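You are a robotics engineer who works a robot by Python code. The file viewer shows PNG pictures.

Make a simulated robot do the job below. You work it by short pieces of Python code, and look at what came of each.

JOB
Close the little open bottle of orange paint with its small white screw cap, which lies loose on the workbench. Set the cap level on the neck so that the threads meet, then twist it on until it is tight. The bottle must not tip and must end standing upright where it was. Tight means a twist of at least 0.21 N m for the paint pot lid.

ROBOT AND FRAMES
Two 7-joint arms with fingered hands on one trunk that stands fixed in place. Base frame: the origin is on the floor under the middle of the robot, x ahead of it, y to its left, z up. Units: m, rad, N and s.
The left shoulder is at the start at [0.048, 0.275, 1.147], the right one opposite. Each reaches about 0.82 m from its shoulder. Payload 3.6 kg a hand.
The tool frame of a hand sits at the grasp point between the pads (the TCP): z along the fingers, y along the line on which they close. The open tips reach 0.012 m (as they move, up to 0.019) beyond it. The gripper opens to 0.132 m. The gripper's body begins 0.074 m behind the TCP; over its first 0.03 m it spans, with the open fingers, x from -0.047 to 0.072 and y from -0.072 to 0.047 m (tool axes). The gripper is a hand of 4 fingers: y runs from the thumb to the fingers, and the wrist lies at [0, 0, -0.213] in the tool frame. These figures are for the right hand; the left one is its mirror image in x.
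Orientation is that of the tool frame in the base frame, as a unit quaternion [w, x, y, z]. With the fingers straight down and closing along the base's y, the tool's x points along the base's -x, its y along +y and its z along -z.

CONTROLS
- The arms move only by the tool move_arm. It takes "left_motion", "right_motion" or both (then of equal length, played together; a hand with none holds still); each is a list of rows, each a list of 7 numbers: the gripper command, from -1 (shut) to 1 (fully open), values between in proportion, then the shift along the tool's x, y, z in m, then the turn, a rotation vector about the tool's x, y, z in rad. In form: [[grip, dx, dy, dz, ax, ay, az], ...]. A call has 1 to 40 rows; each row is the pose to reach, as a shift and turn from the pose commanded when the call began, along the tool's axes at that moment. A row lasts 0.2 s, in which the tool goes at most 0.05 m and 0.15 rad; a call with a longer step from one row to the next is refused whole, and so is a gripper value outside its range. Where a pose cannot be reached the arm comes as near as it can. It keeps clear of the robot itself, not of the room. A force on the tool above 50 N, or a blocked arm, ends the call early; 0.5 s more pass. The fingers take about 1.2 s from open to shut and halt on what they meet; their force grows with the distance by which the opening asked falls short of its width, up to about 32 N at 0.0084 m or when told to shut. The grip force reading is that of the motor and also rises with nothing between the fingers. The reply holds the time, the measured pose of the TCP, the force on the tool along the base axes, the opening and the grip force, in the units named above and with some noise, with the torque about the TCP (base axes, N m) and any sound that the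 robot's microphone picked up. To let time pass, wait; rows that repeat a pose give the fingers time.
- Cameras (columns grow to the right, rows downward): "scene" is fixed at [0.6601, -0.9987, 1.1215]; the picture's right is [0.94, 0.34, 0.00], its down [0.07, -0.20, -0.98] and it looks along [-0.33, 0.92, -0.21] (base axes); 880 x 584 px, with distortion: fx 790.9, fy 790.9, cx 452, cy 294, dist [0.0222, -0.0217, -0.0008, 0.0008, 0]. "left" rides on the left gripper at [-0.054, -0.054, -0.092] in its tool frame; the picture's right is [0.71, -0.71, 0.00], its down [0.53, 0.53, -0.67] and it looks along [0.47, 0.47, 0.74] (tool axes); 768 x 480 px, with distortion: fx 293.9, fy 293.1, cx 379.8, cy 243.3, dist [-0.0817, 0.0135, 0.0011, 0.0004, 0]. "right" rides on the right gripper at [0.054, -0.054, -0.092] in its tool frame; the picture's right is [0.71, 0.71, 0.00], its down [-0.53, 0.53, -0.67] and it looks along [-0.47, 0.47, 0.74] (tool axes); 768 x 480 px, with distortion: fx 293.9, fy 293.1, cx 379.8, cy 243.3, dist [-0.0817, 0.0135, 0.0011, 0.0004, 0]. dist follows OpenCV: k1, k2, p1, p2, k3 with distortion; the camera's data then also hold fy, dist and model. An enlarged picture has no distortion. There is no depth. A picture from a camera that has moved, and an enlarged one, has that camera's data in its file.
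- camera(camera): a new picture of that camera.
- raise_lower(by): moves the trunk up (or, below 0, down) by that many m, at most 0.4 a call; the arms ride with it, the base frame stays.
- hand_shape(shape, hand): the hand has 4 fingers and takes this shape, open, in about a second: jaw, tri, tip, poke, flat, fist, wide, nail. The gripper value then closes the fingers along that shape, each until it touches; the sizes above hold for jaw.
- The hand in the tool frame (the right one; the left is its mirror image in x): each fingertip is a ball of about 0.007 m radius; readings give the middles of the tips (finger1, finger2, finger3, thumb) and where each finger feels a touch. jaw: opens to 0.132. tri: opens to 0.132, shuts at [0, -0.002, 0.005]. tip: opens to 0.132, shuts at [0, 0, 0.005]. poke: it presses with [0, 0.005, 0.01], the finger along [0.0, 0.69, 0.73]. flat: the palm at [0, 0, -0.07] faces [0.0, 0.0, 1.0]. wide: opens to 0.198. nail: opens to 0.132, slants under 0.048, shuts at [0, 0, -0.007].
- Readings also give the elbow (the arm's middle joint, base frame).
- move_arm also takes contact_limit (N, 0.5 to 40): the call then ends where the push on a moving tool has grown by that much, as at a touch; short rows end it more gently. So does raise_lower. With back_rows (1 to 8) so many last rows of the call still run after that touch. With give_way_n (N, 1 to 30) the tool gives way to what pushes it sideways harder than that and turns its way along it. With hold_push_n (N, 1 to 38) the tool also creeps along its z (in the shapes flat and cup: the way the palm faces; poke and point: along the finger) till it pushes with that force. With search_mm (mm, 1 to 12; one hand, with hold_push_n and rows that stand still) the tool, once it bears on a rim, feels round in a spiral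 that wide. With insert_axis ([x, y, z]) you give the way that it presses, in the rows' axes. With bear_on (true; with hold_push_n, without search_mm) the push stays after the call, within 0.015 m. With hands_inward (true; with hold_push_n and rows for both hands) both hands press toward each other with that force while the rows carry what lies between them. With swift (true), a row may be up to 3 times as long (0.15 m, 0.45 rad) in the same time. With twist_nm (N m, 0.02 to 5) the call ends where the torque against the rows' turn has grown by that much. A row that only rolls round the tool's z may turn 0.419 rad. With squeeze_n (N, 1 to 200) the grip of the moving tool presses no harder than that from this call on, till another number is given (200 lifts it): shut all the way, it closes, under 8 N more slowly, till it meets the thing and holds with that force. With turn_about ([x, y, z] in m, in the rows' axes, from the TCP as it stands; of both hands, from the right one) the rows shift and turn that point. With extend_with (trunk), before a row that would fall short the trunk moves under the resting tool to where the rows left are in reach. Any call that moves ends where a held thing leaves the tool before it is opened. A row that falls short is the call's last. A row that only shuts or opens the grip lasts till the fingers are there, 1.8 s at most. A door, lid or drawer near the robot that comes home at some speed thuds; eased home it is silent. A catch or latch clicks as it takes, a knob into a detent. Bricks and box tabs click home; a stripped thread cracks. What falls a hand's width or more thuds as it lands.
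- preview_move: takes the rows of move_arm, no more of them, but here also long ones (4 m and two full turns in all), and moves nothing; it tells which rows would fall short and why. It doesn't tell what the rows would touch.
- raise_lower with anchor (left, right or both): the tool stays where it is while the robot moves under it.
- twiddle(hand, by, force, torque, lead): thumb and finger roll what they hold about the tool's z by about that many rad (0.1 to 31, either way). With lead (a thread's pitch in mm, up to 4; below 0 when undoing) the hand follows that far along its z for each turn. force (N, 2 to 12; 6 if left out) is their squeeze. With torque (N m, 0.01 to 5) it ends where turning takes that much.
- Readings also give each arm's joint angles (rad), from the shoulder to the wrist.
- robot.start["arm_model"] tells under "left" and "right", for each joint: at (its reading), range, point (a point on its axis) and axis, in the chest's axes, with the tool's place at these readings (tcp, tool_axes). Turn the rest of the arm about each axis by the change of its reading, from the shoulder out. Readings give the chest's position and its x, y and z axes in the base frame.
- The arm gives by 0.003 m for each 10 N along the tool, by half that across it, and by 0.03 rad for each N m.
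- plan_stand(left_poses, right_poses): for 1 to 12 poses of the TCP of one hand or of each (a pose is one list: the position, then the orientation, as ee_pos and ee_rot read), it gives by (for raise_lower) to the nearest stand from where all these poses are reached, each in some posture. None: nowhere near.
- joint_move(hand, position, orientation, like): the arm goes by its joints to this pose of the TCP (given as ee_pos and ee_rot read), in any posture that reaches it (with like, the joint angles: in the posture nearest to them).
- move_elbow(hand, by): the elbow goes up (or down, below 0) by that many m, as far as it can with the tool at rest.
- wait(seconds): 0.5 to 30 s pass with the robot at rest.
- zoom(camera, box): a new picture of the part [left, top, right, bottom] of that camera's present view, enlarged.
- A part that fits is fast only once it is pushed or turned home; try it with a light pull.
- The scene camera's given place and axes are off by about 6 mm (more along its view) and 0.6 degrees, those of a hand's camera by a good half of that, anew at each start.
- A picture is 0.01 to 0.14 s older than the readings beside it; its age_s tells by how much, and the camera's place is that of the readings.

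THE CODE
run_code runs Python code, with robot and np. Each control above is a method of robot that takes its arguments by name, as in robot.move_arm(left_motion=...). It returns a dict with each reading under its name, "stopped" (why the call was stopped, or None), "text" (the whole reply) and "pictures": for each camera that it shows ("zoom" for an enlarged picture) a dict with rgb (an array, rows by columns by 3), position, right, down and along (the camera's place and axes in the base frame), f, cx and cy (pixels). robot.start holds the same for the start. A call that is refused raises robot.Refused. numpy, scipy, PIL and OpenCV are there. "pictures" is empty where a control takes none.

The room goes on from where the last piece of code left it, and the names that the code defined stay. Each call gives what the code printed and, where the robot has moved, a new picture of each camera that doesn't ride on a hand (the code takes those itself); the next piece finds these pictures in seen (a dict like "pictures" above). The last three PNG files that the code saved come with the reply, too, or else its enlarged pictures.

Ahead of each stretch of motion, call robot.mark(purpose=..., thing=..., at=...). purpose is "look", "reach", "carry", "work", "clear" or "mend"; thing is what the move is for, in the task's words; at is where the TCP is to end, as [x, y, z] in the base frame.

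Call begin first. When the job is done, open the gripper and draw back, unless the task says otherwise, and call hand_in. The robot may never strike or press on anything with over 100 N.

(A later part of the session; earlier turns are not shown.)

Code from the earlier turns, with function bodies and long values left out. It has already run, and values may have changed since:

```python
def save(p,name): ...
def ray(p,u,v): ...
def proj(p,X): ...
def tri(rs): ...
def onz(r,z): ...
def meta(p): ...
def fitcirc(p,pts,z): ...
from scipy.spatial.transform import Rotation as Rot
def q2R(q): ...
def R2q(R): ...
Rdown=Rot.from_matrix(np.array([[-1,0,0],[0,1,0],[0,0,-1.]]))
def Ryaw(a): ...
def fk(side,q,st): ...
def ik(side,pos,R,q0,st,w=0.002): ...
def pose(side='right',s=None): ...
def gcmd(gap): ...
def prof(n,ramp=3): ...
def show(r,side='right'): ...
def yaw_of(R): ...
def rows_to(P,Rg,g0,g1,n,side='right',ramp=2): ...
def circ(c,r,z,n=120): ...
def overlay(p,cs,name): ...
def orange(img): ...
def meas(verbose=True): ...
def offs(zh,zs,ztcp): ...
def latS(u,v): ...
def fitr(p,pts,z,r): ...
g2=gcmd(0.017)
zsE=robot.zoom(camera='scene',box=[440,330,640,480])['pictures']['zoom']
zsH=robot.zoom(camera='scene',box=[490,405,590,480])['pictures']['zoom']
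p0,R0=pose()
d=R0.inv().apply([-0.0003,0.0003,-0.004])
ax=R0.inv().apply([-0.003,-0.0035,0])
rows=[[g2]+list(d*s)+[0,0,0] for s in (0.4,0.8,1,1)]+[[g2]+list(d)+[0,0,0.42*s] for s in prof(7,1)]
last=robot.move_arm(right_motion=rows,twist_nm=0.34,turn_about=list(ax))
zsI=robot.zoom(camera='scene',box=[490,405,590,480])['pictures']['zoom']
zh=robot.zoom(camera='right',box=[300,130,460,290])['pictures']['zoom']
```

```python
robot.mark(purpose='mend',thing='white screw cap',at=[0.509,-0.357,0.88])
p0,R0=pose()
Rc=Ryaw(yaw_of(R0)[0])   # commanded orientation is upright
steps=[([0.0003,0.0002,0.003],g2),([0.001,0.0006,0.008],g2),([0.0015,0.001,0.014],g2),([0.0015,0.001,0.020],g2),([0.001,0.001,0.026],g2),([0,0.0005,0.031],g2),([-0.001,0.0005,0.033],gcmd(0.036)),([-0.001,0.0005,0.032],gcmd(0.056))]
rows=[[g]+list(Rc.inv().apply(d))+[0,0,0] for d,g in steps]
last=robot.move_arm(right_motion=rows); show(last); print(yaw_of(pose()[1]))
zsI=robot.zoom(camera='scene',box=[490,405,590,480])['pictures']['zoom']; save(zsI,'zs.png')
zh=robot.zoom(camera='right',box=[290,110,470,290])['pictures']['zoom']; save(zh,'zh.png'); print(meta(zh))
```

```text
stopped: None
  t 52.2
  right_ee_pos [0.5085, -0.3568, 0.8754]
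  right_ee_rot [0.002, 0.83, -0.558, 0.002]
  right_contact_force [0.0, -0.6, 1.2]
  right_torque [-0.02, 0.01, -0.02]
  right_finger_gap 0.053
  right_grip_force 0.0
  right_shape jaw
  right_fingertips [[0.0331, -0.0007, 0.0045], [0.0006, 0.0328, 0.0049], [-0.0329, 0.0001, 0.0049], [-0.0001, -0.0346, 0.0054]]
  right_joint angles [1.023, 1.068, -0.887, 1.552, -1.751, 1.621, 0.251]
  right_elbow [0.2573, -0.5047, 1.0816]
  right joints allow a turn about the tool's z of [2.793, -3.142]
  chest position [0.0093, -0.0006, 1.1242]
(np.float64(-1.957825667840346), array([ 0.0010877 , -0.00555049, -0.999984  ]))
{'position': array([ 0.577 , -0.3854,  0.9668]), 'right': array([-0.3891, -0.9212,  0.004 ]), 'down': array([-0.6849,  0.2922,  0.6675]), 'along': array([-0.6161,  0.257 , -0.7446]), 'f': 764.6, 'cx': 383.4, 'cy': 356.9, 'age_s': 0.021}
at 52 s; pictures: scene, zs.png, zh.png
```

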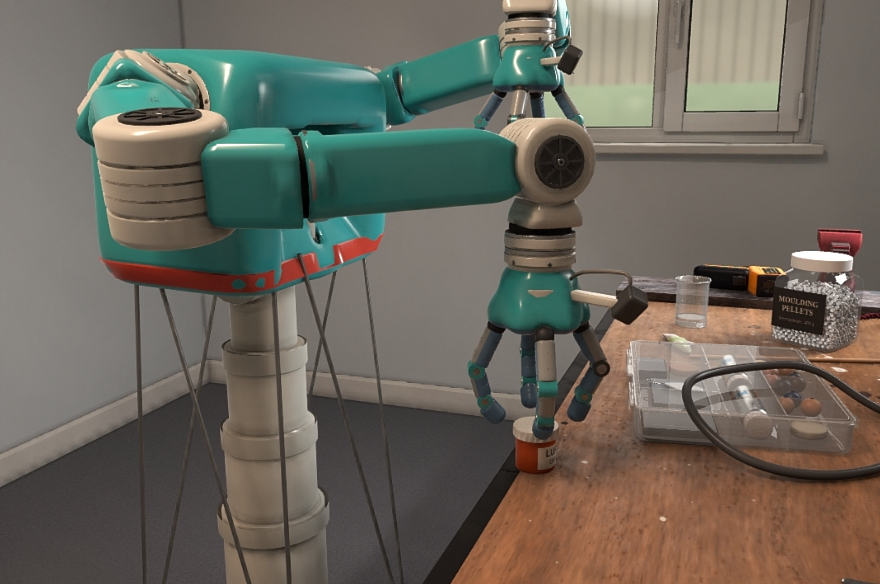

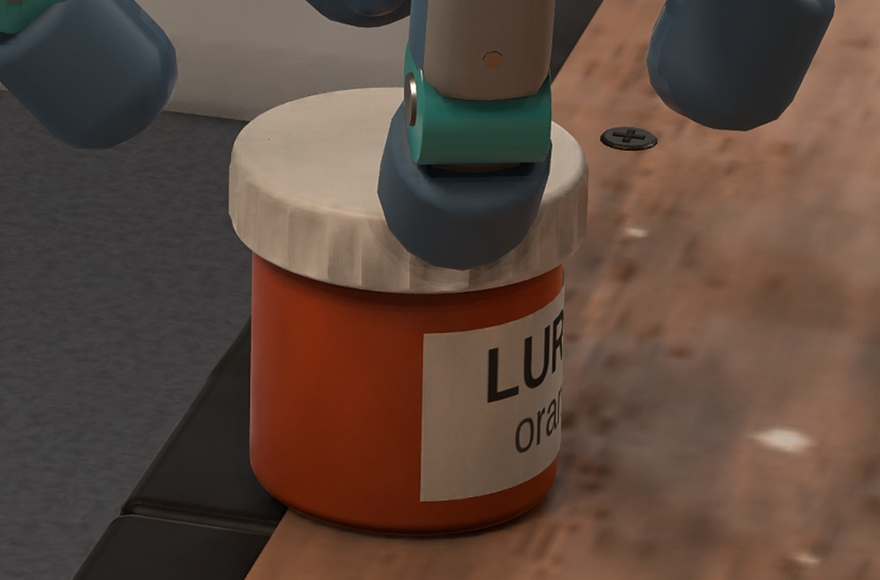

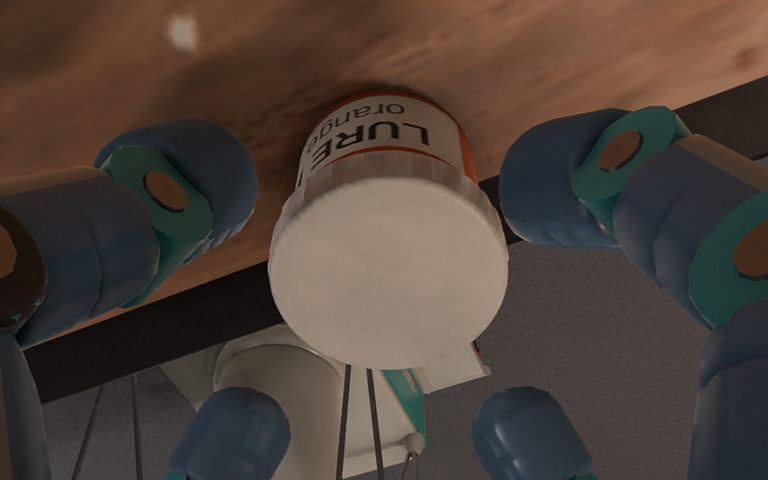

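```python
top=[(390,368),(330,355),(285,318),(270,270),(450,355),(495,315),(508,265),(388,180),(330,193),(445,192)]
print('cap top',fitcirc(zh,top,0.8615),fitcirc(zh,top,0.8625))
st=last
qL=np.array(st['left_joint angles']); qR=np.array(st['right_joint angles'])
pL,RL=pose('left'); pR,RR=pose('right')
def Rleft(beta,head,roll=0):
    h=np.array([np.cos(head),np.sin(head),0]); ax=np.cross([0,0,-1],h)
    return Rot.from_rotvec(ax*(np.pi-beta))*Rdown*Rot.from_rotvec([0,0,roll])
for M in ([0.38,-0.10,1.03],[0.39,-0.14,1.03],[0.40,-0.14,1.05],[0.38,-0.16,1.05],[0.36,-0.12,1.0]):
  for beta in (0,0.3):
    Rl=Rleft(beta,np.radians(-65))
    q,e=ik('left',np.array(M),Rl,[0.6,0.2,-0.9,0.9,-1.4,-1.5,-0.1],st)
    q2,e2=ik('right',np.array(M)+[0,0,0.03],RR,qR,st)
    print(M,beta,np.round(q,2),round(e,4),np.round(fk('left',q,st)[2][3],2),'| R',np.round(q2,2),round(e2,4))
```

```text
cap top (array([ 0.50491291, -0.35651802,  0.01980269]), np.float64(0.00044729294112980794)) (array([ 0.5055975 , -0.35679231,  0.01961463]), np.float64(0.00044304514530976724))
[0.38, -0.1, 1.03] 0 [ 1.03 -0.33 -1.38  0.49 -2.13 -2.01 -0.41] 0.0 [0.24 0.12 0.95] | R [ 1.53  0.68 -0.87  1.9  -1.4   1.94  1.17] 0.0
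[0.38, -0.1, 1.03] 0.3 [ 0.95  0.01 -1.45  1.11 -2.14 -1.59 -0.66] 0.0 [0.28 0.22 0.93] | R [ 1.53  0.68 -0.87  1.9  -1.4   1.94  1.17] 0.0
[0.39, -0.14, 1.03] 0 [ 1.11 -0.4  -1.53  0.39 -1.91 -2.01 -0.4 ] 0.0146 [0.24 0.09 0.97] | R [ 1.49  0.79 -0.84  1.93 -1.39  1.94  1.09] 0.0
[0.39, -0.14, 1.03] 0.3 [ 1.01 -0.16 -1.45  0.85 -2.1  -1.64 -0.58] 0.0 [0.27 0.16 0.94] | R [ 1.49  0.79 -0.84  1.93 -1.39  1.94  1.09] 0.0
[0.4, -0.14, 1.05] 0 [ 1.17 -0.4  -1.56  0.38 -1.82 -2.   -0.39] 0.0122 [0.24 0.09 0.98] | R [ 1.53  0.79 -0.83  1.86 -1.37  1.97  1.05] 0.0
[0.4, -0.14, 1.05] 0.3 [ 1.05 -0.13 -1.42  0.89 -2.08 -1.6  -0.59] 0.0 [0.28 0.17 0.95] | R [ 1.53  0.79 -0.83  1.86 -1.37  1.97  1.05] 0.0
[0.38, -0.16, 1.05] 0 [ 1.16 -0.4  -1.57  0.47 -1.87 -1.97 -0.48] 0.0163 [0.24 0.09 0.98] | R [ 1.5   0.86 -0.8   1.96 -1.32  1.97  1.09] 0.0
[0.38, -0.16, 1.05] 0.3 [ 1.04 -0.19 -1.44  0.88 -2.08 -1.6  -0.63] 0.0 [0.27 0.15 0.95] | R [ 1.5   0.86 -0.8   1.96 -1.32  1.97  1.09] 0.0
[0.36, -0.12, 1.0] 0 [ 0.93 -0.4  -1.28  0.42 -2.3  -2.01 -0.4 ] 0.0079 [0.22 0.1  0.94] | R [ 1.45  0.74 -0.87  2.04 -1.42  1.9   1.22] 0.0
[0.36, -0.12, 1.0] 0.3 [ 0.92 -0.1  -1.5   0.96 -2.16 -1.66 -0.65] 0.0 [0.26 0.19 0.92] | R [ 1.45  0.74 -0.87  2.04 -1.42  1.9   1.22] 0.0
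at 52 s; pictures: none, as the robot has not moved
```

```python
M=np.array([0.385,-0.125,1.025]); beta=0.27; head=np.radians(-65)
Rl=Rleft(beta,head,0.35)
qT,e=ik('left',M,Rl,[1.0,-0.1,-1.45,0.95,-2.1,-1.65,-0.3],st); print(np.round(qT,2),e)
print('tool axes',np.round(Rl.as_matrix().T,2),'cam',M+Rl.apply([-0.054,-0.054,-0.092]))
N=27; pathL=[]
pf0,Rf0,_=fk('left',qL,st)
for s in prof(N,2):
    q=qL+(qT-qL)*s
    p,Mx,pts=fk('left',q,st); pathL.append((p,Rot.from_matrix(Mx)))
    print(round(s,2),np.round(p,3),np.round(Mx[:,2],2),'wrist',np.round(pts[5],2))
def unwrap(R0,Rs):
    out=[];prev=np.zeros(3)
    for R in Rs:
        v=(R0.inv()*R).as_rotvec(); n=np.linalg.norm(v)
        if n>1e-6:
            alt=v/n*(n-2*np.pi)
            if np.linalg.norm(alt-prev)<np.linalg.norm(v-prev): v=alt
        out.append(v); prev=v
    return out
rvs=unwrap(RL,[R for _,R in pathL])
gL=gcmd(0.062)
rowsL=[[1+(gL-1)*min(1,(i+1)/12)]+list(RL.inv().apply(p-pL))+list(v) for i,((p,R),v) in enumerate(zip(pathL,rvs))]
print(max(np.linalg.norm(pathL[i+1][0]-pathL[i][0]) for i in range(N-1)),max((pathL[i][1].inv()*pathL[i+1][1]).magnitude() for i in range(N-1)))
print(robot.preview_move(left_motion=rowsL)['text'])
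# then both hands together
zero=[gcmd(0.056),0,0,0,0,0,0]
def rrow(P,dy=0): return [gcmd(0.04)]+list(RR.inv().apply(np.array(P)-pR))+[0,0,dy]
ext=[rrow([0.50,-0.34,0.97]),rrow([0.45,-0.25,1.09],-0.1),rrow(M+[0,0,0.08],-0.23),rrow(M+[0,0,0.05],-0.23),rrow(M+[0,0,0.033],-0.23),rrow(M+[0,0,0.033],0.2)]
print(robot.preview_move(left_motion=rowsL+[rowsL[-1]]*len(ext),right_motion=[zero]*N+ext)['text'])
```

```text
[ 0.99 -0.13 -1.46  0.88 -2.11 -1.67 -0.94] 2.1862530818900217e-06
tool axes [[-0.35 -0.92 -0.19]
 [ 0.93 -0.32 -0.19]
 [ 0.11 -0.24  0.96]] cam [ 0.34345956 -0.03608504  0.95670269]
0.01 [ 0.42  -0.053  1.073] [ 0.   -0.04 -1.  ] wrist [ 0.42 -0.04  1.29]
0.04 [ 0.427 -0.071  1.061] [ 0.01 -0.12 -0.99] wrist [ 0.43 -0.05  1.27]
0.08 [ 0.438 -0.098  1.045] [ 0.02 -0.23 -0.97] wrist [ 0.43 -0.05  1.25]
0.12 [ 0.449 -0.123  1.032] [ 0.04 -0.34 -0.94] wrist [ 0.44 -0.05  1.23]
0.16 [ 0.459 -0.147  1.022] [ 0.07 -0.45 -0.89] wrist [ 0.45 -0.05  1.21]
0.2 [ 0.47  -0.169  1.013] [ 0.09 -0.54 -0.84] wrist [ 0.45 -0.05  1.19]
0.24 [ 0.48  -0.189  1.007] [ 0.12 -0.63 -0.77] wrist [ 0.45 -0.06  1.17]
0.28 [ 0.489 -0.208  1.003] [ 0.15 -0.71 -0.69] wrist [ 0.46 -0.06  1.15]
0.32 [ 0.498 -0.223  1.001] [ 0.18 -0.78 -0.6 ] wrist [ 0.46 -0.06  1.13]
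0.36 [ 0.505 -0.237  1.   ] [ 0.21 -0.83 -0.51] wrist [ 0.46 -0.06  1.11]
0.4 [ 0.511 -0.248  1.001] [ 0.24 -0.88 -0.41] wrist [ 0.46 -0.06  1.09]
0.44 [ 0.516 -0.256  1.002] [ 0.26 -0.92 -0.3 ] wrist [ 0.46 -0.06  1.07]
0.48 [ 0.518 -0.262  1.005] [ 0.28 -0.94 -0.19] wrist [ 0.46 -0.06  1.05]
0.52 [ 0.519 -0.265  1.009] [ 0.3  -0.95 -0.08] wrist [ 0.45 -0.06  1.03]
0.56 [ 0.518 -0.266  1.014] [ 0.31 -0.95  0.03] wrist [ 0.45 -0.06  1.01]
0.6 [ 0.515 -0.264  1.018] [ 0.32 -0.94  0.14] wrist [ 0.45 -0.06  0.99]
0.64 [ 0.509 -0.26   1.023] [ 0.32 -0.91  0.26] wrist [ 0.44 -0.07  0.97]
0.68 [ 0.502 -0.253  1.027] [ 0.31 -0.88  0.36] wrist [ 0.44 -0.07  0.95]
0.72 [ 0.493 -0.244  1.031] [ 0.3  -0.83  0.47] wrist [ 0.43 -0.07  0.93]
0.76 [ 0.482 -0.233  1.034] [ 0.29 -0.77  0.57] wrist [ 0.42 -0.07  0.91]
0.8 [ 0.469 -0.219  1.037] [ 0.27 -0.71  0.66] wrist [ 0.41 -0.07  0.9 ]
0.84 [ 0.455 -0.203  1.038] [ 0.24 -0.63  0.74] wrist [ 0.4  -0.07  0.88]
0.88 [ 0.439 -0.186  1.037] [ 0.21 -0.54  0.81] wrist [ 0.39 -0.07  0.86]
0.92 [ 0.422 -0.167  1.035] [ 0.18 -0.45  0.88] wrist [ 0.38 -0.07  0.85]
0.96 [ 0.404 -0.147  1.031] [ 0.15 -0.35  0.93] wrist [ 0.37 -0.07  0.83]
0.99 [ 0.391 -0.132  1.027] [ 0.12 -0.28  0.95] wrist [ 0.36 -0.07  0.82]
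1.0 [ 0.385 -0.125  1.025] [ 0.11 -0.24  0.96] wrist [ 0.36 -0.07  0.82]
0.032635177006591826 0.120563315023976
every row is in reach
left fingertips at the last pose, as now bent (base frame): [[0.411, -0.058, 1.046], [0.453, -0.149, 1.018], [0.36, -0.192, 1.018], [0.318, -0.102, 1.046]]
every row is in reach
left fingertips at the last pose, as now bent (base frame): [[0.411, -0.058, 1.046], [0.453, -0.149, 1.018], [0.36, -0.192, 1.018], [0.318, -0.102, 1.046]]
right fingertips at the last pose, as now bent (base frame): [[0.391, -0.159, 1.052], [0.352, -0.132, 1.052], [0.378, -0.094, 1.052], [0.418, -0.12, 1.051]]
at 52 s; pictures: scene
```

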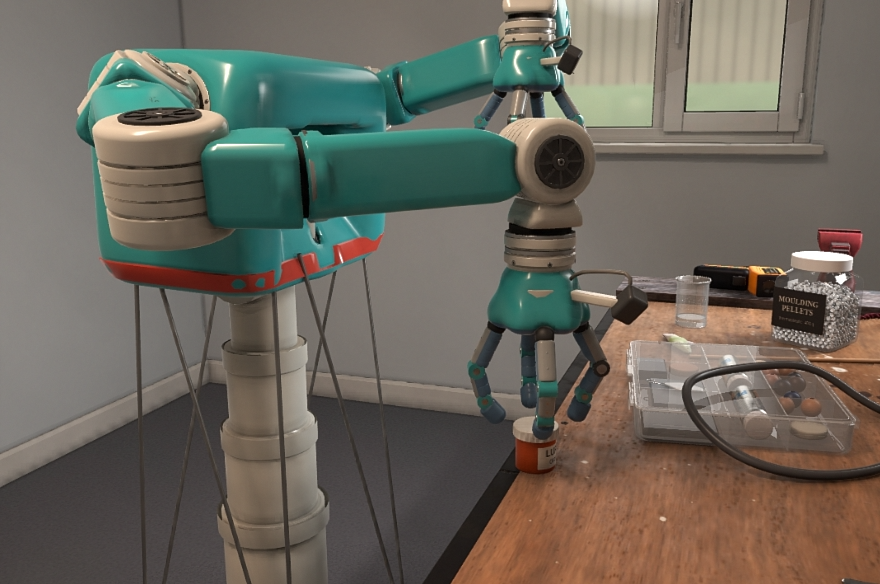

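```python
SS=prof(N,2)
pathL2=[(p+np.sin(np.pi*s)*np.array([-0.055,0.045,0.0]),R) for (p,R),s in zip(pathL,SS)]
rowsL=[[1+(gL-1)*min(1,(i+1)/10)]+list(RL.inv().apply(p-pL))+list(v) for i,((p,R),v) in enumerate(zip(pathL2,rvs))]
gR=gcmd(0.056)
d=RR.inv().apply(np.array([0.508,-0.3587,0.8595])-pR); rv=(RR.inv()*Ryaw(yaw_of(RR)[0])).as_rotvec()
rowsR=[[gR]+list(d*s)+list(rv*s) for s in np.r_[np.zeros(N-8),prof(8,2)]]
pv=robot.preview_move(left_motion=rowsL,right_motion=rowsR); print(pv['text'])
assert pv['text'].startswith('every row')
robot.mark(purpose='reach',thing='white screw cap (right hand); bottle of orange paint (left hand)',at=[0.508,-0.3587,0.8595])
last=robot.move_arm(left_motion=rowsL,right_motion=rowsR); show(last); show(last,'left'); print(yaw_of(pose()[1]))
print((Rl.inv()*pose('left')[1]).as_rotvec())
zsI=robot.zoom(camera='scene',box=[480,395,600,485])['pictures']['zoom']; save(zsI,'zs.png')
zh=robot.zoom(camera='right',box=[290,110,470,290])['pictures']['zoom']; save(zh,'zh.png')
```

```text
every row is in reach
left fingertips at the last pose, as now bent (base frame): [[0.411, -0.058, 1.046], [0.453, -0.149, 1.018], [0.36, -0.192, 1.018], [0.318, -0.102, 1.046]]
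right fingertips at the last pose, as now bent (base frame): [[0.52, -0.39, 0.853], [0.477, -0.371, 0.853], [0.495, -0.328, 0.853], [0.539, -0.346, 0.852]]
stopped: None
  t 60.7
  right_ee_pos [0.5077, -0.3596, 0.8571]
  right_ee_rot [-0.001, 0.83, -0.558, -0.004]
  right_contact_force [0.5, 0.3, 0.3]
  right_torque [0.02, -0.02, 0.01]
  right_finger_gap 0.055
  right_grip_force 0.0
  right_shape jaw
  right_fingertips [[0.0347, -0.0003, 0.0053], [0.0, 0.0356, 0.0045], [-0.0346, 0.0, 0.0047], [0.0, -0.0349, 0.0064]]
  right_joint angles [0.995, 1.059, -0.895, 1.532, -1.763, 1.588, 0.232]
  right_elbow [0.2568, -0.5057, 1.0748]
  right joints allow a turn about the tool's z of [2.793, -3.142]
  chest position [0.0085, 0.0005, 1.1251]
stopped: None
  t 60.7
  left_ee_pos [0.3849, -0.1239, 1.0267]
  left_ee_rot [-0.569, -0.021, -0.133, 0.812]
  left_contact_force [-0.8, -0.9, 0.0]
  left_torque [-0.02, 0.02, 0.0]
  left_finger_gap 0.0611
  left_grip_force 0.0
  left_shape jaw
  left_fingertips [[-0.037, -0.0003, 0.0049], [-0.0002, 0.0372, 0.0044], [0.037, 0.0003, 0.0049], [0.0007, -0.038, 0.0049]]
  left_joint angles [1.141, -0.12, -1.703, 0.906, -1.822, -1.808, -1.012]
  left_elbow [0.2866, 0.1696, 0.968]
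  left joints allow a turn about the tool's z of [2.094, -4.014]
  chest position [0.0085, 0.0005, 1.1251]
(np.float64(-1.9578117808092128), array([-0.00552245,  0.00612228, -0.99996601]))
[-0.00338302 -0.00351373 -0.00088358]
at 61 s; pictures: scene, zs.png, zh.png
```

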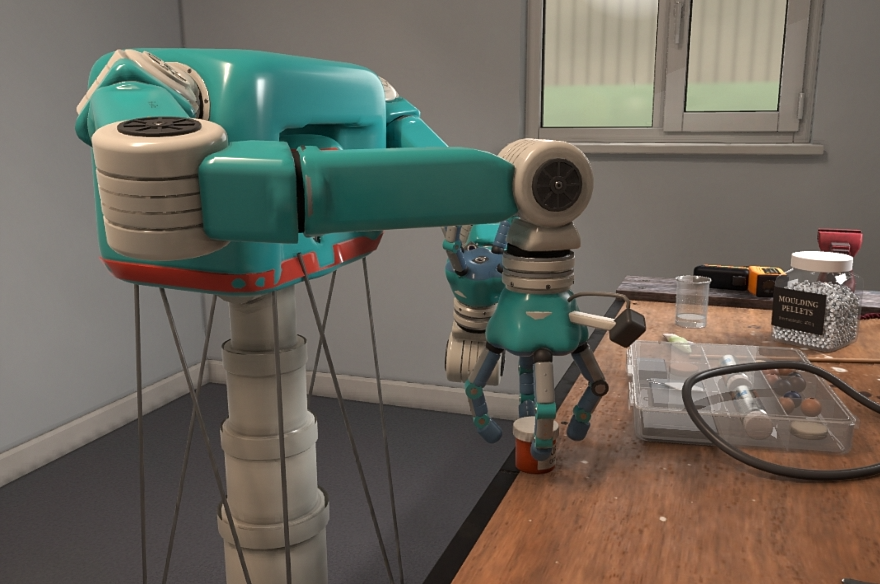

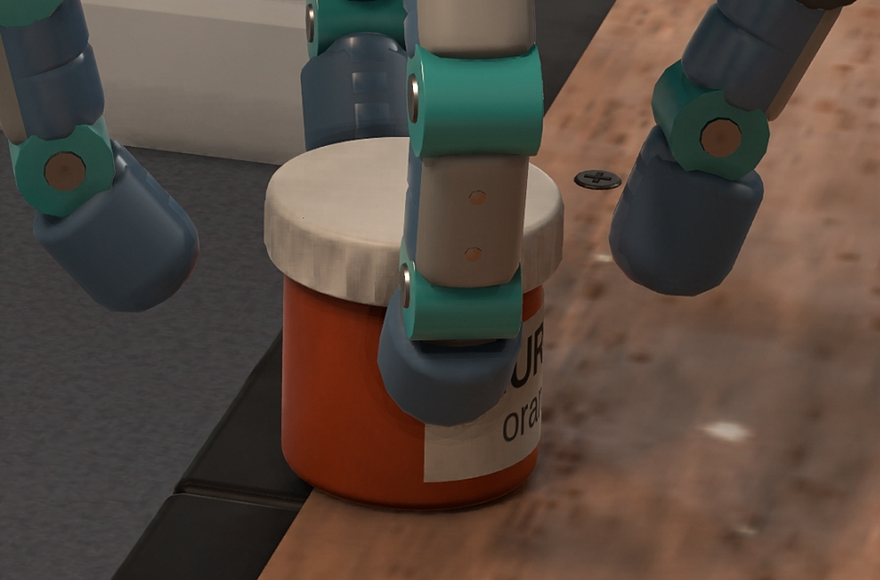

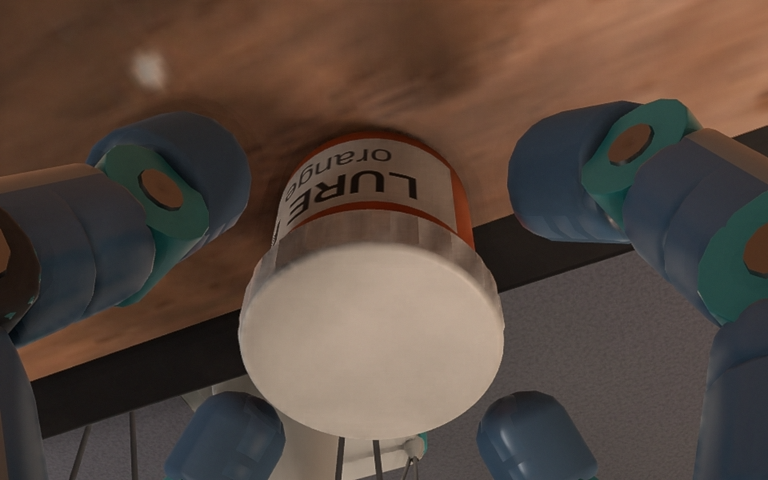

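```python
robot.mark(purpose='reach',thing='white screw cap',at=[0.5089,-0.3587,0.860])
p0,R0=pose(); d=list(R0.inv().apply([0.0012,0.0009,0.003])); rv=list((R0.inv()*Ryaw(yaw_of(R0)[0])).as_rotvec()*0.5)
last=robot.move_arm(right_motion=[[gcmd(0.05)]+d+rv,[-1]+d+rv],squeeze_n=32); show(last)
zsJ=robot.zoom(camera='scene',box=[490,405,590,480])['pictures']['zoom']; save(zsJ,'zs.png')
home,Rhome=pose()
ok=last['stopped'] is None and 0.034<last['right_finger_gap']<0.042 and all(t is not None for t in last.get('right_touch',[None]))
print('grip ok',ok)
def bez(p0,c1,c2,p1,S):
    ss=np.linspace(0,1,400)[:,None]; B=(1-ss)**3*p0+3*(1-ss)**2*ss*c1+3*(1-ss)*ss**2*c2+ss**3*p1
    al=np.r_[0,np.cumsum(np.linalg.norm(np.diff(B,axis=0),axis=1))]; al/=al[-1]
    return [np.array([np.interp(s,al,B[:,k]) for k in range(3)]) for s in S]
if ok:
    pLnow=pose('left')[0]
    goal=np.array([pLnow[0],pLnow[1],1.097]); yawM=yaw_of(Rhome)[0]-0.23
    S=prof(17,4); Ps=bez(home,home+[0,0,0.17],goal+[0.07,-0.13,0.02],goal,S)
    rv=(Rhome.inv()*Ryaw(yawM)).as_rotvec()
    rows=[[-1]+list(Rhome.inv().apply(P-home))+list(rv*np.clip((s-0.05)/0.95,0,1)) for P,s in zip(Ps,S)]
    pv=robot.preview_move(right_motion=rows); print(pv['text'])
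    if pv['text'].startswith('every row'):
        robot.mark(purpose='carry',thing='bottle of orange paint',at=list(map(float,M+[0,0,0.032])))
        last=robot.move_arm(right_motion=rows); show(last); show(last,'left'); print(yaw_of(pose()[1]))
        zsK=robot.zoom(camera='scene',box=[410,130,560,280])['pictures']['zoom']; save(zsK,'zs2.png')
        hl=robot.camera(camera='left')['pictures']['left']; save(hl,'hl.png')
```

```text
stopped: None
  t 62.0
  right_ee_pos [0.5076, -0.358, 0.8606]
  right_ee_rot [-0.001, 0.83, -0.558, 0.001]
  right_contact_force [0.7, -0.8, -0.2]
  right_torque [0.0, -0.03, 0.01]
  right_finger_gap 0.0357
  right_grip_force 32.0
  right_shape jaw
  right_fingertips [[0.0234, 0.0002, 0.0046], [0.0002, 0.0253, 0.0049], [-0.0226, -0.0006, 0.0042], [0.0004, -0.0209, 0.0036]]
  right_touch [[0.02, 0.0024, 0.0037], [0.0008, 0.0213, 0.0051], [-0.02, 0.0009, 0.0047], [0.0004, -0.0185, 0.0045]]
  right_joint angles [1.0, 1.059, -0.895, 1.539, -1.766, 1.59, 0.239]
  right_elbow [0.2553, -0.5044, 1.076]
  right joints allow a turn about the tool's z of [2.793, -3.142]
  chest position [0.0087, 0.0005, 1.1251]
grip ok True
every row is in reach
right fingertips at the last pose, as now bent (base frame): [[0.399, -0.143, 1.093], [0.366, -0.139, 1.092], [0.373, -0.106, 1.093], [0.403, -0.112, 1.093]]
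stopped: None
  t 65.9
  right_ee_pos [0.3857, -0.1237, 1.0972]
  right_ee_rot [0.002, 0.887, -0.461, -0.002]
  right_contact_force [-1.1, 0.0, 0.2]
  right_torque [-0.01, 0.01, 0.0]
  right_finger_gap 0.0364
  right_grip_force 32.2
  right_shape jaw
  right_fingertips [[0.0234, 0.0002, 0.0046], [0.0002, 0.0253, 0.0049], [-0.0226, -0.0006, 0.0042], [0.0006, -0.0202, 0.0037]]
  right_touch [[0.0195, 0.0015, 0.0043], [-0.0004, 0.0218, 0.0041], [-0.0199, 0.0012, 0.0034], [0.0004, -0.0174, 0.0025]]
  right_joint angles [1.806, 0.892, -1.14, 1.861, -1.171, 1.733, 0.803]
  right_elbow [0.3159, -0.3993, 1.254]
  right joints allow a turn about the tool's z of [2.967, -3.84]
  chest position [0.0086, 0.0006, 1.1246]
stopped: None
  t 65.9
  left_ee_pos [0.3848, -0.1242, 1.0268]
  left_ee_rot [-0.569, -0.021, -0.133, 0.812]
  left_contact_force [0.3, 0.3, -0.1]
  left_torque [0.01, 0.0, 0.01]
  left_finger_gap 0.0611
  left_grip_force 0.2
  left_shape jaw
  left_fingertips [[-0.037, -0.0003, 0.0049], [-0.0002, 0.0372, 0.0044], [0.037, 0.0003, 0.0049], [0.0007, -0.038, 0.0049]]
  left_joint angles [1.138, -0.12, -1.696, 0.908, -1.827, -1.803, -1.014]
  left_elbow [0.2864, 0.168, 0.9669]
  chest position [0.0086, 0.0006, 1.1246]
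(np.float64(-2.18297548445044), array([-0.00539579, -0.0017052 , -0.99998399]))
at 66 s; pictures: scene, zs.png, zs2.png, hl.png
```

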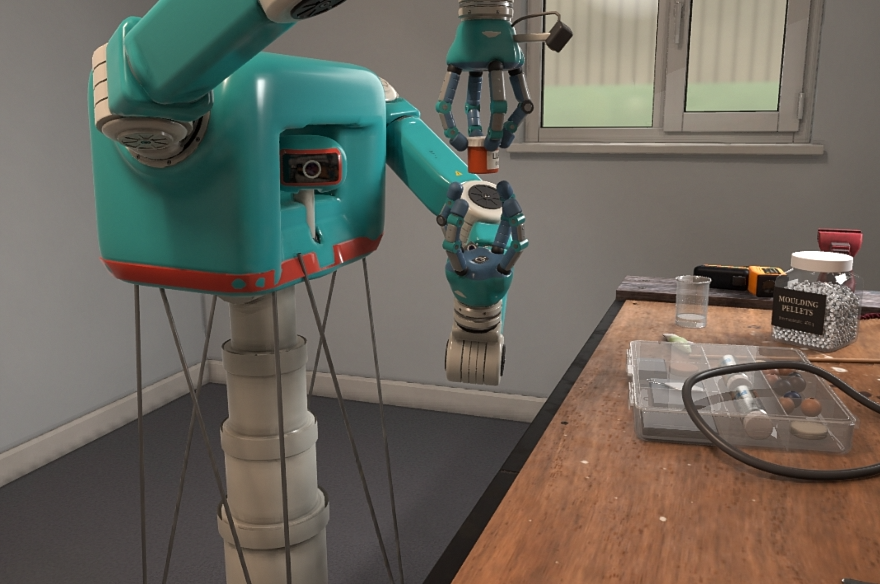

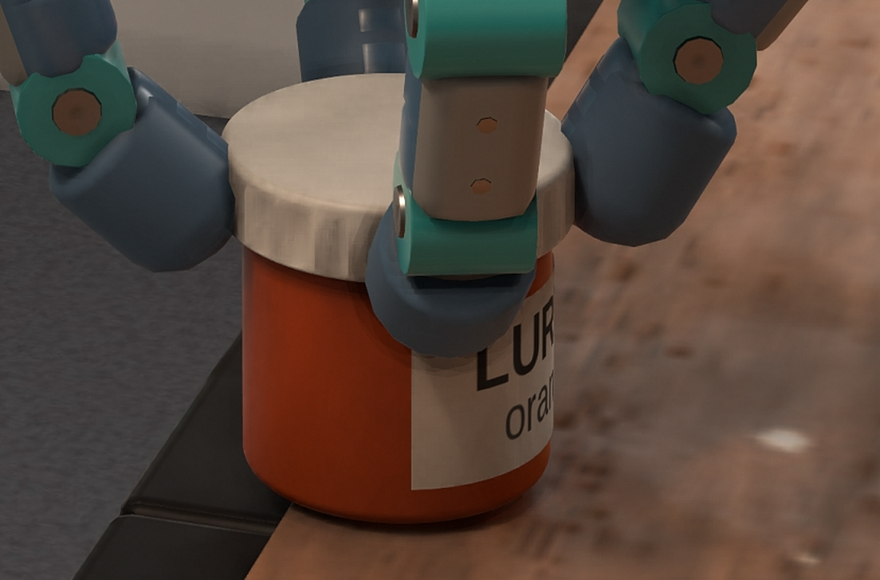

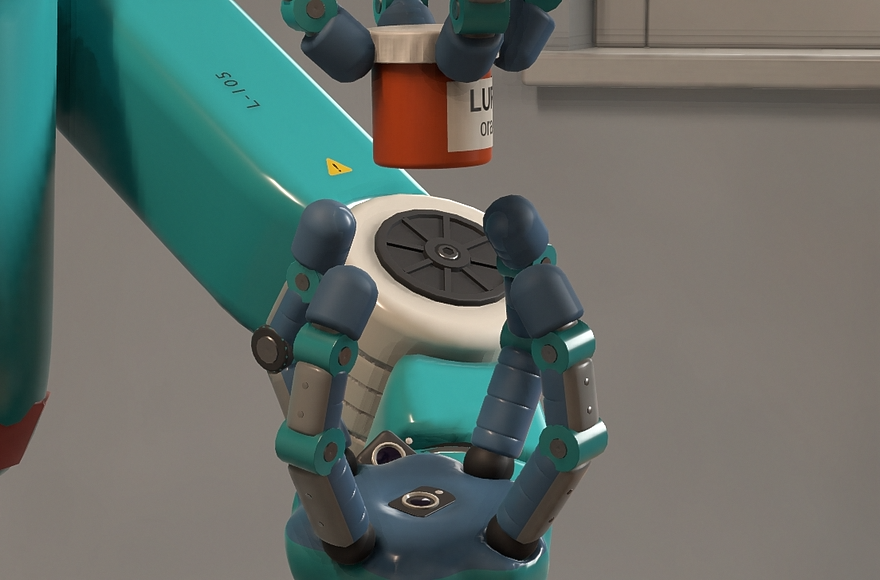

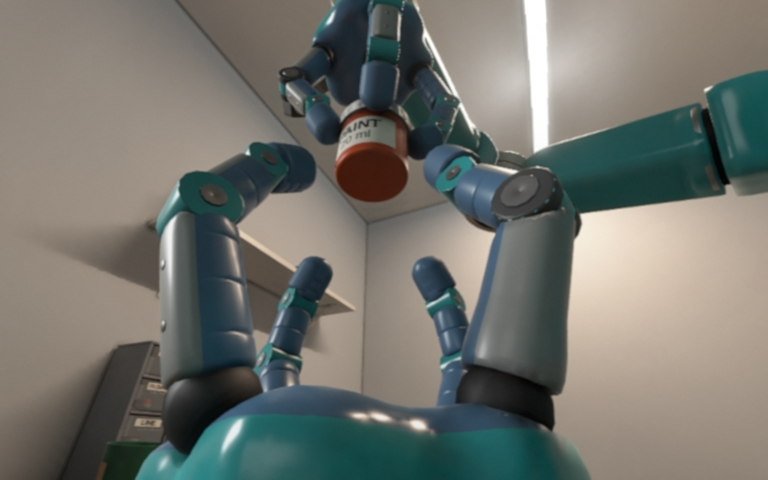

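```python
p0,R0=pose(); d=R0.inv().apply([0.0008,-0.0005,-0.0375])
robot.mark(purpose='carry',thing='bottle of orange paint',at=list(map(float,p0+[0.0008,-0.0005,-0.0375])))
S=prof(5,2)
rows=[[-1]+list(d*s)+[0,0,0] for s in S]
lrows=[[gL+(gcmd(0.052)-gL)*s,0,0,0,0,0,0] for s in S]
last=robot.move_arm(right_motion=rows,left_motion=lrows); show(last); show(last,'left')
zsK=robot.zoom(camera='scene',box=[425,150,545,240])['pictures']['zoom']; save(zsK,'zs1.png')
if last['stopped'] is None and np.linalg.norm(last['right_contact_force'])<3:
    robot.mark(purpose='reach',thing='bottle of orange paint',at=last['left_ee_pos'])
    last=robot.move_arm(left_motion=[[-1,0,0,0,0,0,0]],squeeze_n=30); show(last); show(last,'left')
    zsK=robot.zoom(camera='scene',box=[425,150,545,240])['pictures']['zoom']; save(zsK,'zs2.png')
    zl=robot.zoom(camera='left',box=[280,120,480,300])['pictures']['zoom']; save(zl,'zl.png')
```

```text
stopped: None
  t 67.4
  right_ee_pos [0.3872, -0.125, 1.0596]
  right_ee_rot [0.002, 0.887, -0.461, -0.002]
  right_contact_force [-0.3, -0.1, -0.6]
  right_torque [-0.01, 0.0, 0.0]
  right_finger_gap 0.0364
  right_grip_force 31.8
  right_shape jaw
  right_fingertips [[0.0234, 0.0002, 0.0046], [0.0002, 0.0253, 0.0049], [-0.0226, -0.0006, 0.0042], [0.0006, -0.0202, 0.0037]]
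  right_touch [[0.02, 0.0003, 0.0041], [-0.0001, 0.0219, 0.0044], [-0.0196, 0.0003, 0.0032], [-0.0001, -0.0167, 0.0026]]
  right_joint angles [1.738, 0.894, -1.171, 1.923, -1.239, 1.674, 0.82]
  right_elbow [0.3197, -0.4044, 1.2358]
  right joints allow a turn about the tool's z of [2.269, -3.84]
  chest position [0.0086, 0.0006, 1.1246]
stopped: None
  t 67.4
  left_ee_pos [0.3848, -0.1241, 1.0268]
  left_ee_rot [-0.569, -0.021, -0.133, 0.812]
  left_contact_force [-0.6, 0.2, 0.8]
  left_torque [-0.02, 0.03, -0.01]
  left_finger_gap 0.0522
  left_grip_force 0.0
  left_shape jaw
  left_fingertips [[-0.0333, 0.0005, 0.0052], [-0.0003, 0.0329, 0.0049], [0.033, -0.0002, 0.0051], [-0.0005, -0.033, 0.0051]]
  left_joint angles [1.138, -0.12, -1.696, 0.908, -1.827, -1.803, -1.014]
  left_elbow [0.2864, 0.168, 0.9669]
  left joints allow a turn about the tool's z of [2.094, -4.014]
  chest position [0.0086, 0.0006, 1.1246]
stopped: None
  t 69.1
  right_ee_pos [0.3871, -0.1247, 1.0592]
  right_ee_rot [0.002, 0.887, -0.461, -0.003]
  right_contact_force [1.7, -1.3, -1.6]
  right_mean force [0.32, -0.62, -0.44]
  right_torque [0.04, 0.03, -0.01]
  right_finger_gap 0.0364
  right_grip_force 32.2
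  right_shape jaw
  right_fingertips [[0.0234, 0.0002, 0.0046], [-0.0003, 0.0257, 0.0042], [-0.0226, -0.0006, 0.0042], [-0.0006, -0.0211, 0.0043]]
  right_touch [[0.0206, 0.0013, 0.0043], [0.0007, 0.0223, 0.0038], [-0.0197, 0.0007, 0.0046], [-0.0001, -0.018, 0.0031]]
  right_joint angles [1.738, 0.894, -1.171, 1.923, -1.239, 1.672, 0.82]
  right_elbow [0.3197, -0.4044, 1.2358]
  chest position [0.0086, 0.0006, 1.1246]
stopped: None
  t 69.1
  left_ee_pos [0.3847, -0.1238, 1.0272]
  left_ee_rot [-0.569, -0.021, -0.132, 0.812]
  left_contact_force [-0.5, 1.2, 0.7]
  left_mean force [-0.16, 0.51, 0.49]
  left_torque [-0.08, -0.05, -0.02]
  left_finger_gap 0.0317
  left_grip_force 24.0
  left_shape jaw
  left_fingertips [[-0.0195, 0.0001, 0.0038], [0.0003, 0.0212, 0.0053], [0.022, 0.0002, 0.0056], [0.0005, -0.0209, 0.0039]]
  left_touch [[-0.0157, 0.0001, 0.0048], [0.0001, 0.0176, 0.0049], [0.0183, 0.0, 0.0043], [0.0014, -0.0184, 0.0051]]
  left_joint angles [1.14, -0.12, -1.696, 0.906, -1.829, -1.806, -1.012]
  left_elbow [0.2896, 0.1693, 0.9668]
  left joints allow a turn about the tool's z of [2.094, -4.014]
  chest position [0.0086, 0.0006, 1.1246]
at 69 s; pictures: scene, zs1.png, zs2.png, zl.png
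```

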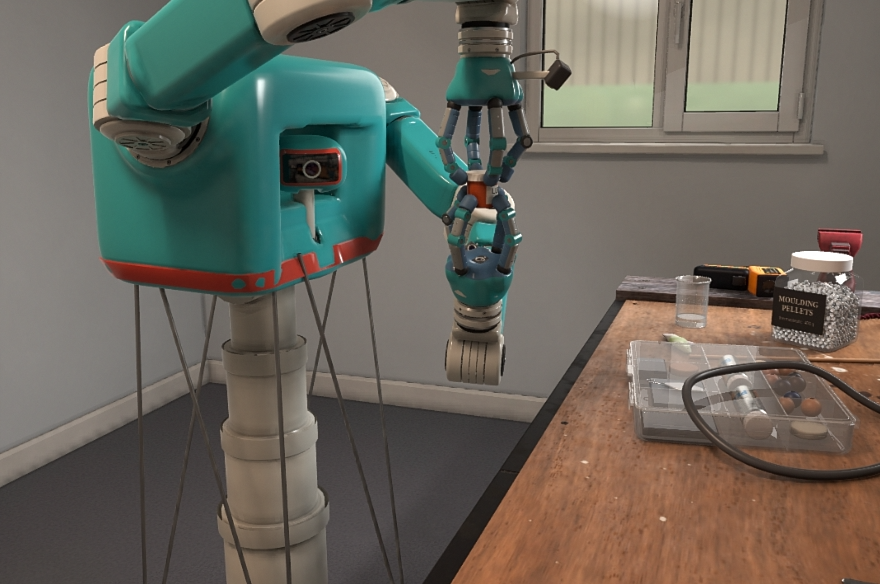

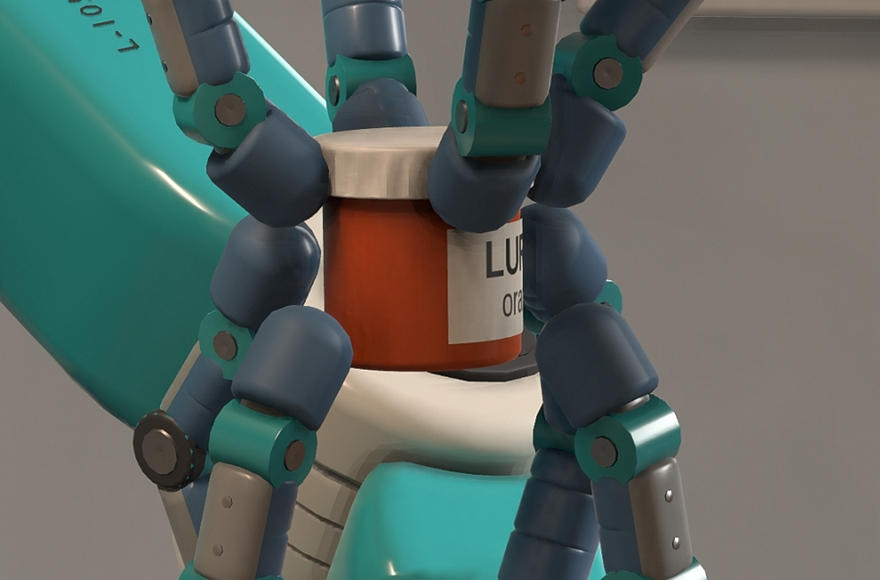

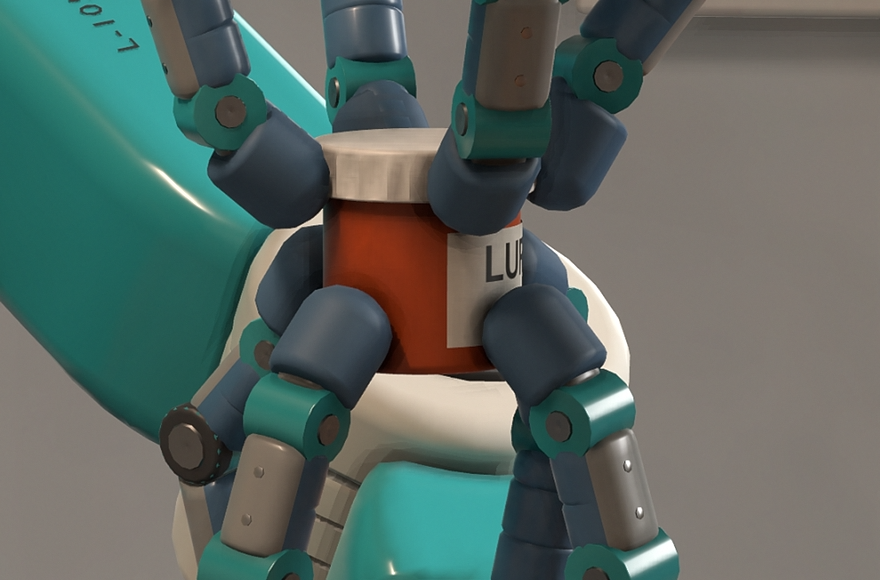

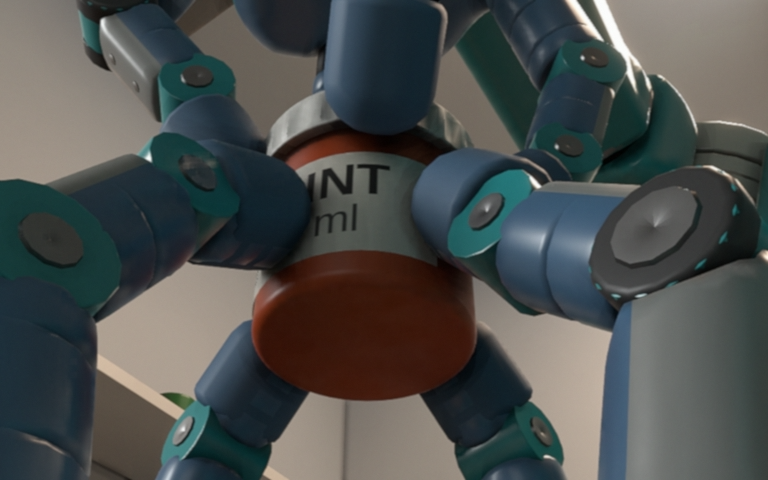

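```python
robot.mark(purpose='work',thing='white screw cap',at=last['right_ee_pos'])
y0=yaw_of(pose()[1])[0]
rows=[[-1,0,0,0,0,0,0.04*(i+1)] for i in range(12)]
last=robot.move_arm(right_motion=rows,twist_nm=0.32,turn_about=[0,0.002,0]); show(last); show(last,'left'); print(yaw_of(pose()[1])[0]-y0); print(last['text'].split('chest axes')[1])
zsL=robot.zoom(camera='scene',box=[425,150,545,240])['pictures']['zoom']; save(zsL,'zs2.png')
zl=robot.zoom(camera='left',box=[280,120,480,300])['pictures']['zoom']; save(zl,'zl.png')
```

```text
stopped: stopped in row 8 (right hand): the torque grew by the amount asked; the commanded pose is now the measured one
  t 72.8
  right_ee_pos [0.3863, -0.1259, 1.0584]
  right_ee_rot [0.001, 0.821, -0.571, -0.002]
  right_contact_force [0.0, -0.6, -0.7]
  right_torque [0.08, 0.08, 0.2]
  right_finger_gap 0.036
  right_grip_force 32.6
  right_shape jaw
  right_fingertips [[0.0234, 0.0002, 0.0046], [-0.0005, 0.0248, 0.0037], [-0.0226, -0.0006, 0.0042], [-0.0006, -0.0211, 0.0043]]
  right_touch [[0.0202, 0.0004, 0.0043], [0.0004, 0.0217, 0.0044], [-0.0198, 0.0009, 0.004], [-0.0001, -0.0186, 0.0043]]
  right_joint angles [1.752, 0.901, -1.196, 1.927, -1.232, 1.653, 1.07]
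  right_elbow [0.3182, -0.4038, 1.2378]
  right joints allow a turn about the tool's z of [2.793, -4.014]
  chest position [0.0086, 0.0006, 1.1246]
stopped: stopped in row 8 (right hand): the torque grew by the amount asked; the commanded pose is now the measured one
  t 72.8
  left_ee_pos [0.3847, -0.1236, 1.0265]
  left_ee_rot [-0.563, -0.02, -0.13, 0.816]
  left_contact_force [-0.2, 0.8, 0.5]
  left_torque [-0.14, -0.02, -0.21]
  left_finger_gap 0.0317
  left_grip_force 30.0
  left_shape jaw
  left_fingertips [[-0.0182, 0.0006, 0.0047], [0.0007, 0.0209, 0.0042], [0.022, 0.0002, 0.0056], [0.0005, -0.0209, 0.0039]]
  left_touch [[-0.0162, 0.0006, 0.004], [0.0014, 0.0187, 0.0038], [0.0193, -0.0006, 0.0045], [0.0011, -0.0174, 0.0044]]
  left_joint angles [1.138, -0.126, -1.696, 0.895, -1.829, -1.812, -0.99]
  left_elbow [0.2833, 0.1641, 0.9686]
  chest position [0.0086, 0.0006, 1.1246]
0.25677049163622123
: [[0.9993, 0.0, -0.0384], [0.0, 1.0, 0.0], [0.0384, 0.0, 0.9993]]
stopped in row 8 (right hand): the torque grew by the amount asked; the commanded pose is now the measured one
at 73 s; pictures: scene, zs2.png, zl.png
```

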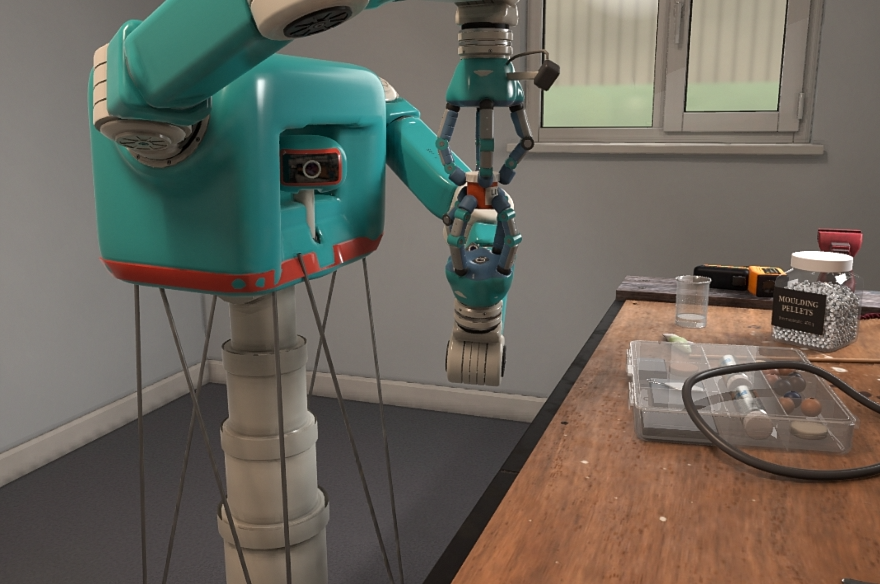

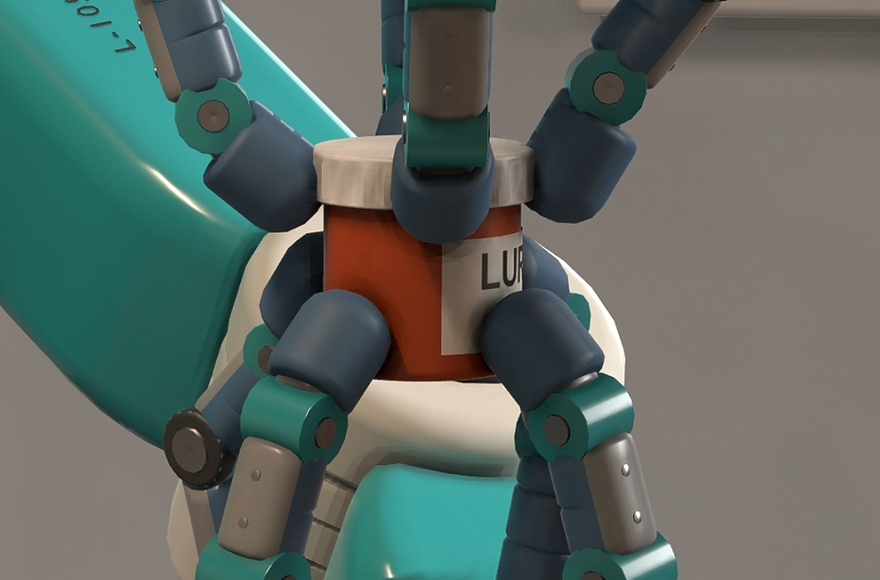

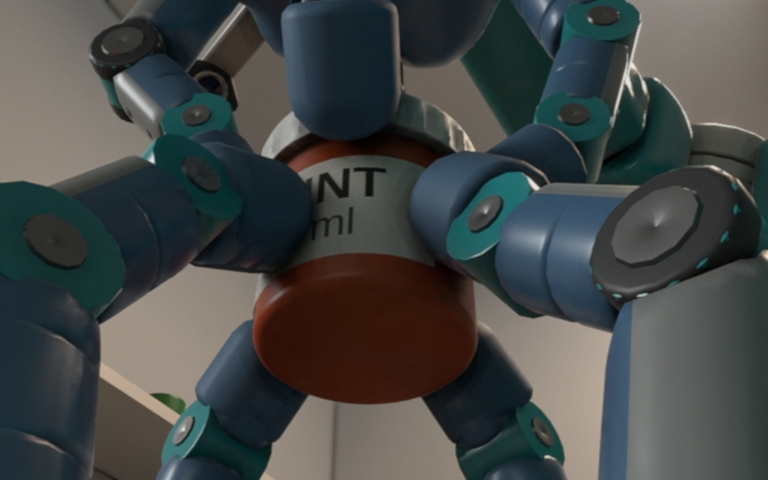

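```python
zz=robot.zoom(camera='scene',box=[455,165,511,215])['pictures']['zoom']; save(zz,'zz.png'); print(meta(zz))
zr=robot.zoom(camera='right',box=[300,130,460,290])['pictures']['zoom']; save(zr,'zr.png')
c=np.array([0.3851,-0.1262])
print(proj(zz,[[c[0],c[1],z] for z in (1.018,1.028,1.038,1.048,1.058)]))
```

```text
{'position': array([ 0.6601, -0.9987,  1.1215]), 'right': array([0.9409, 0.3388, 0.    ]), 'down': array([ 0.0715, -0.1986, -0.9775]), 'along': array([-0.3312,  0.9197, -0.2111]), 'f': 9193.1, 'cx': 79.9, 'cy': 1498.0, 'age_s': 0.042}
[[450.04253303 576.34956191]
 [450.89812095 475.82118157]
 [451.75767344 374.82697989]
 [452.6212181  273.36371163]
 [453.48878283 171.42810132]]
at 73 s; pictures: zz.png, zr.png
```

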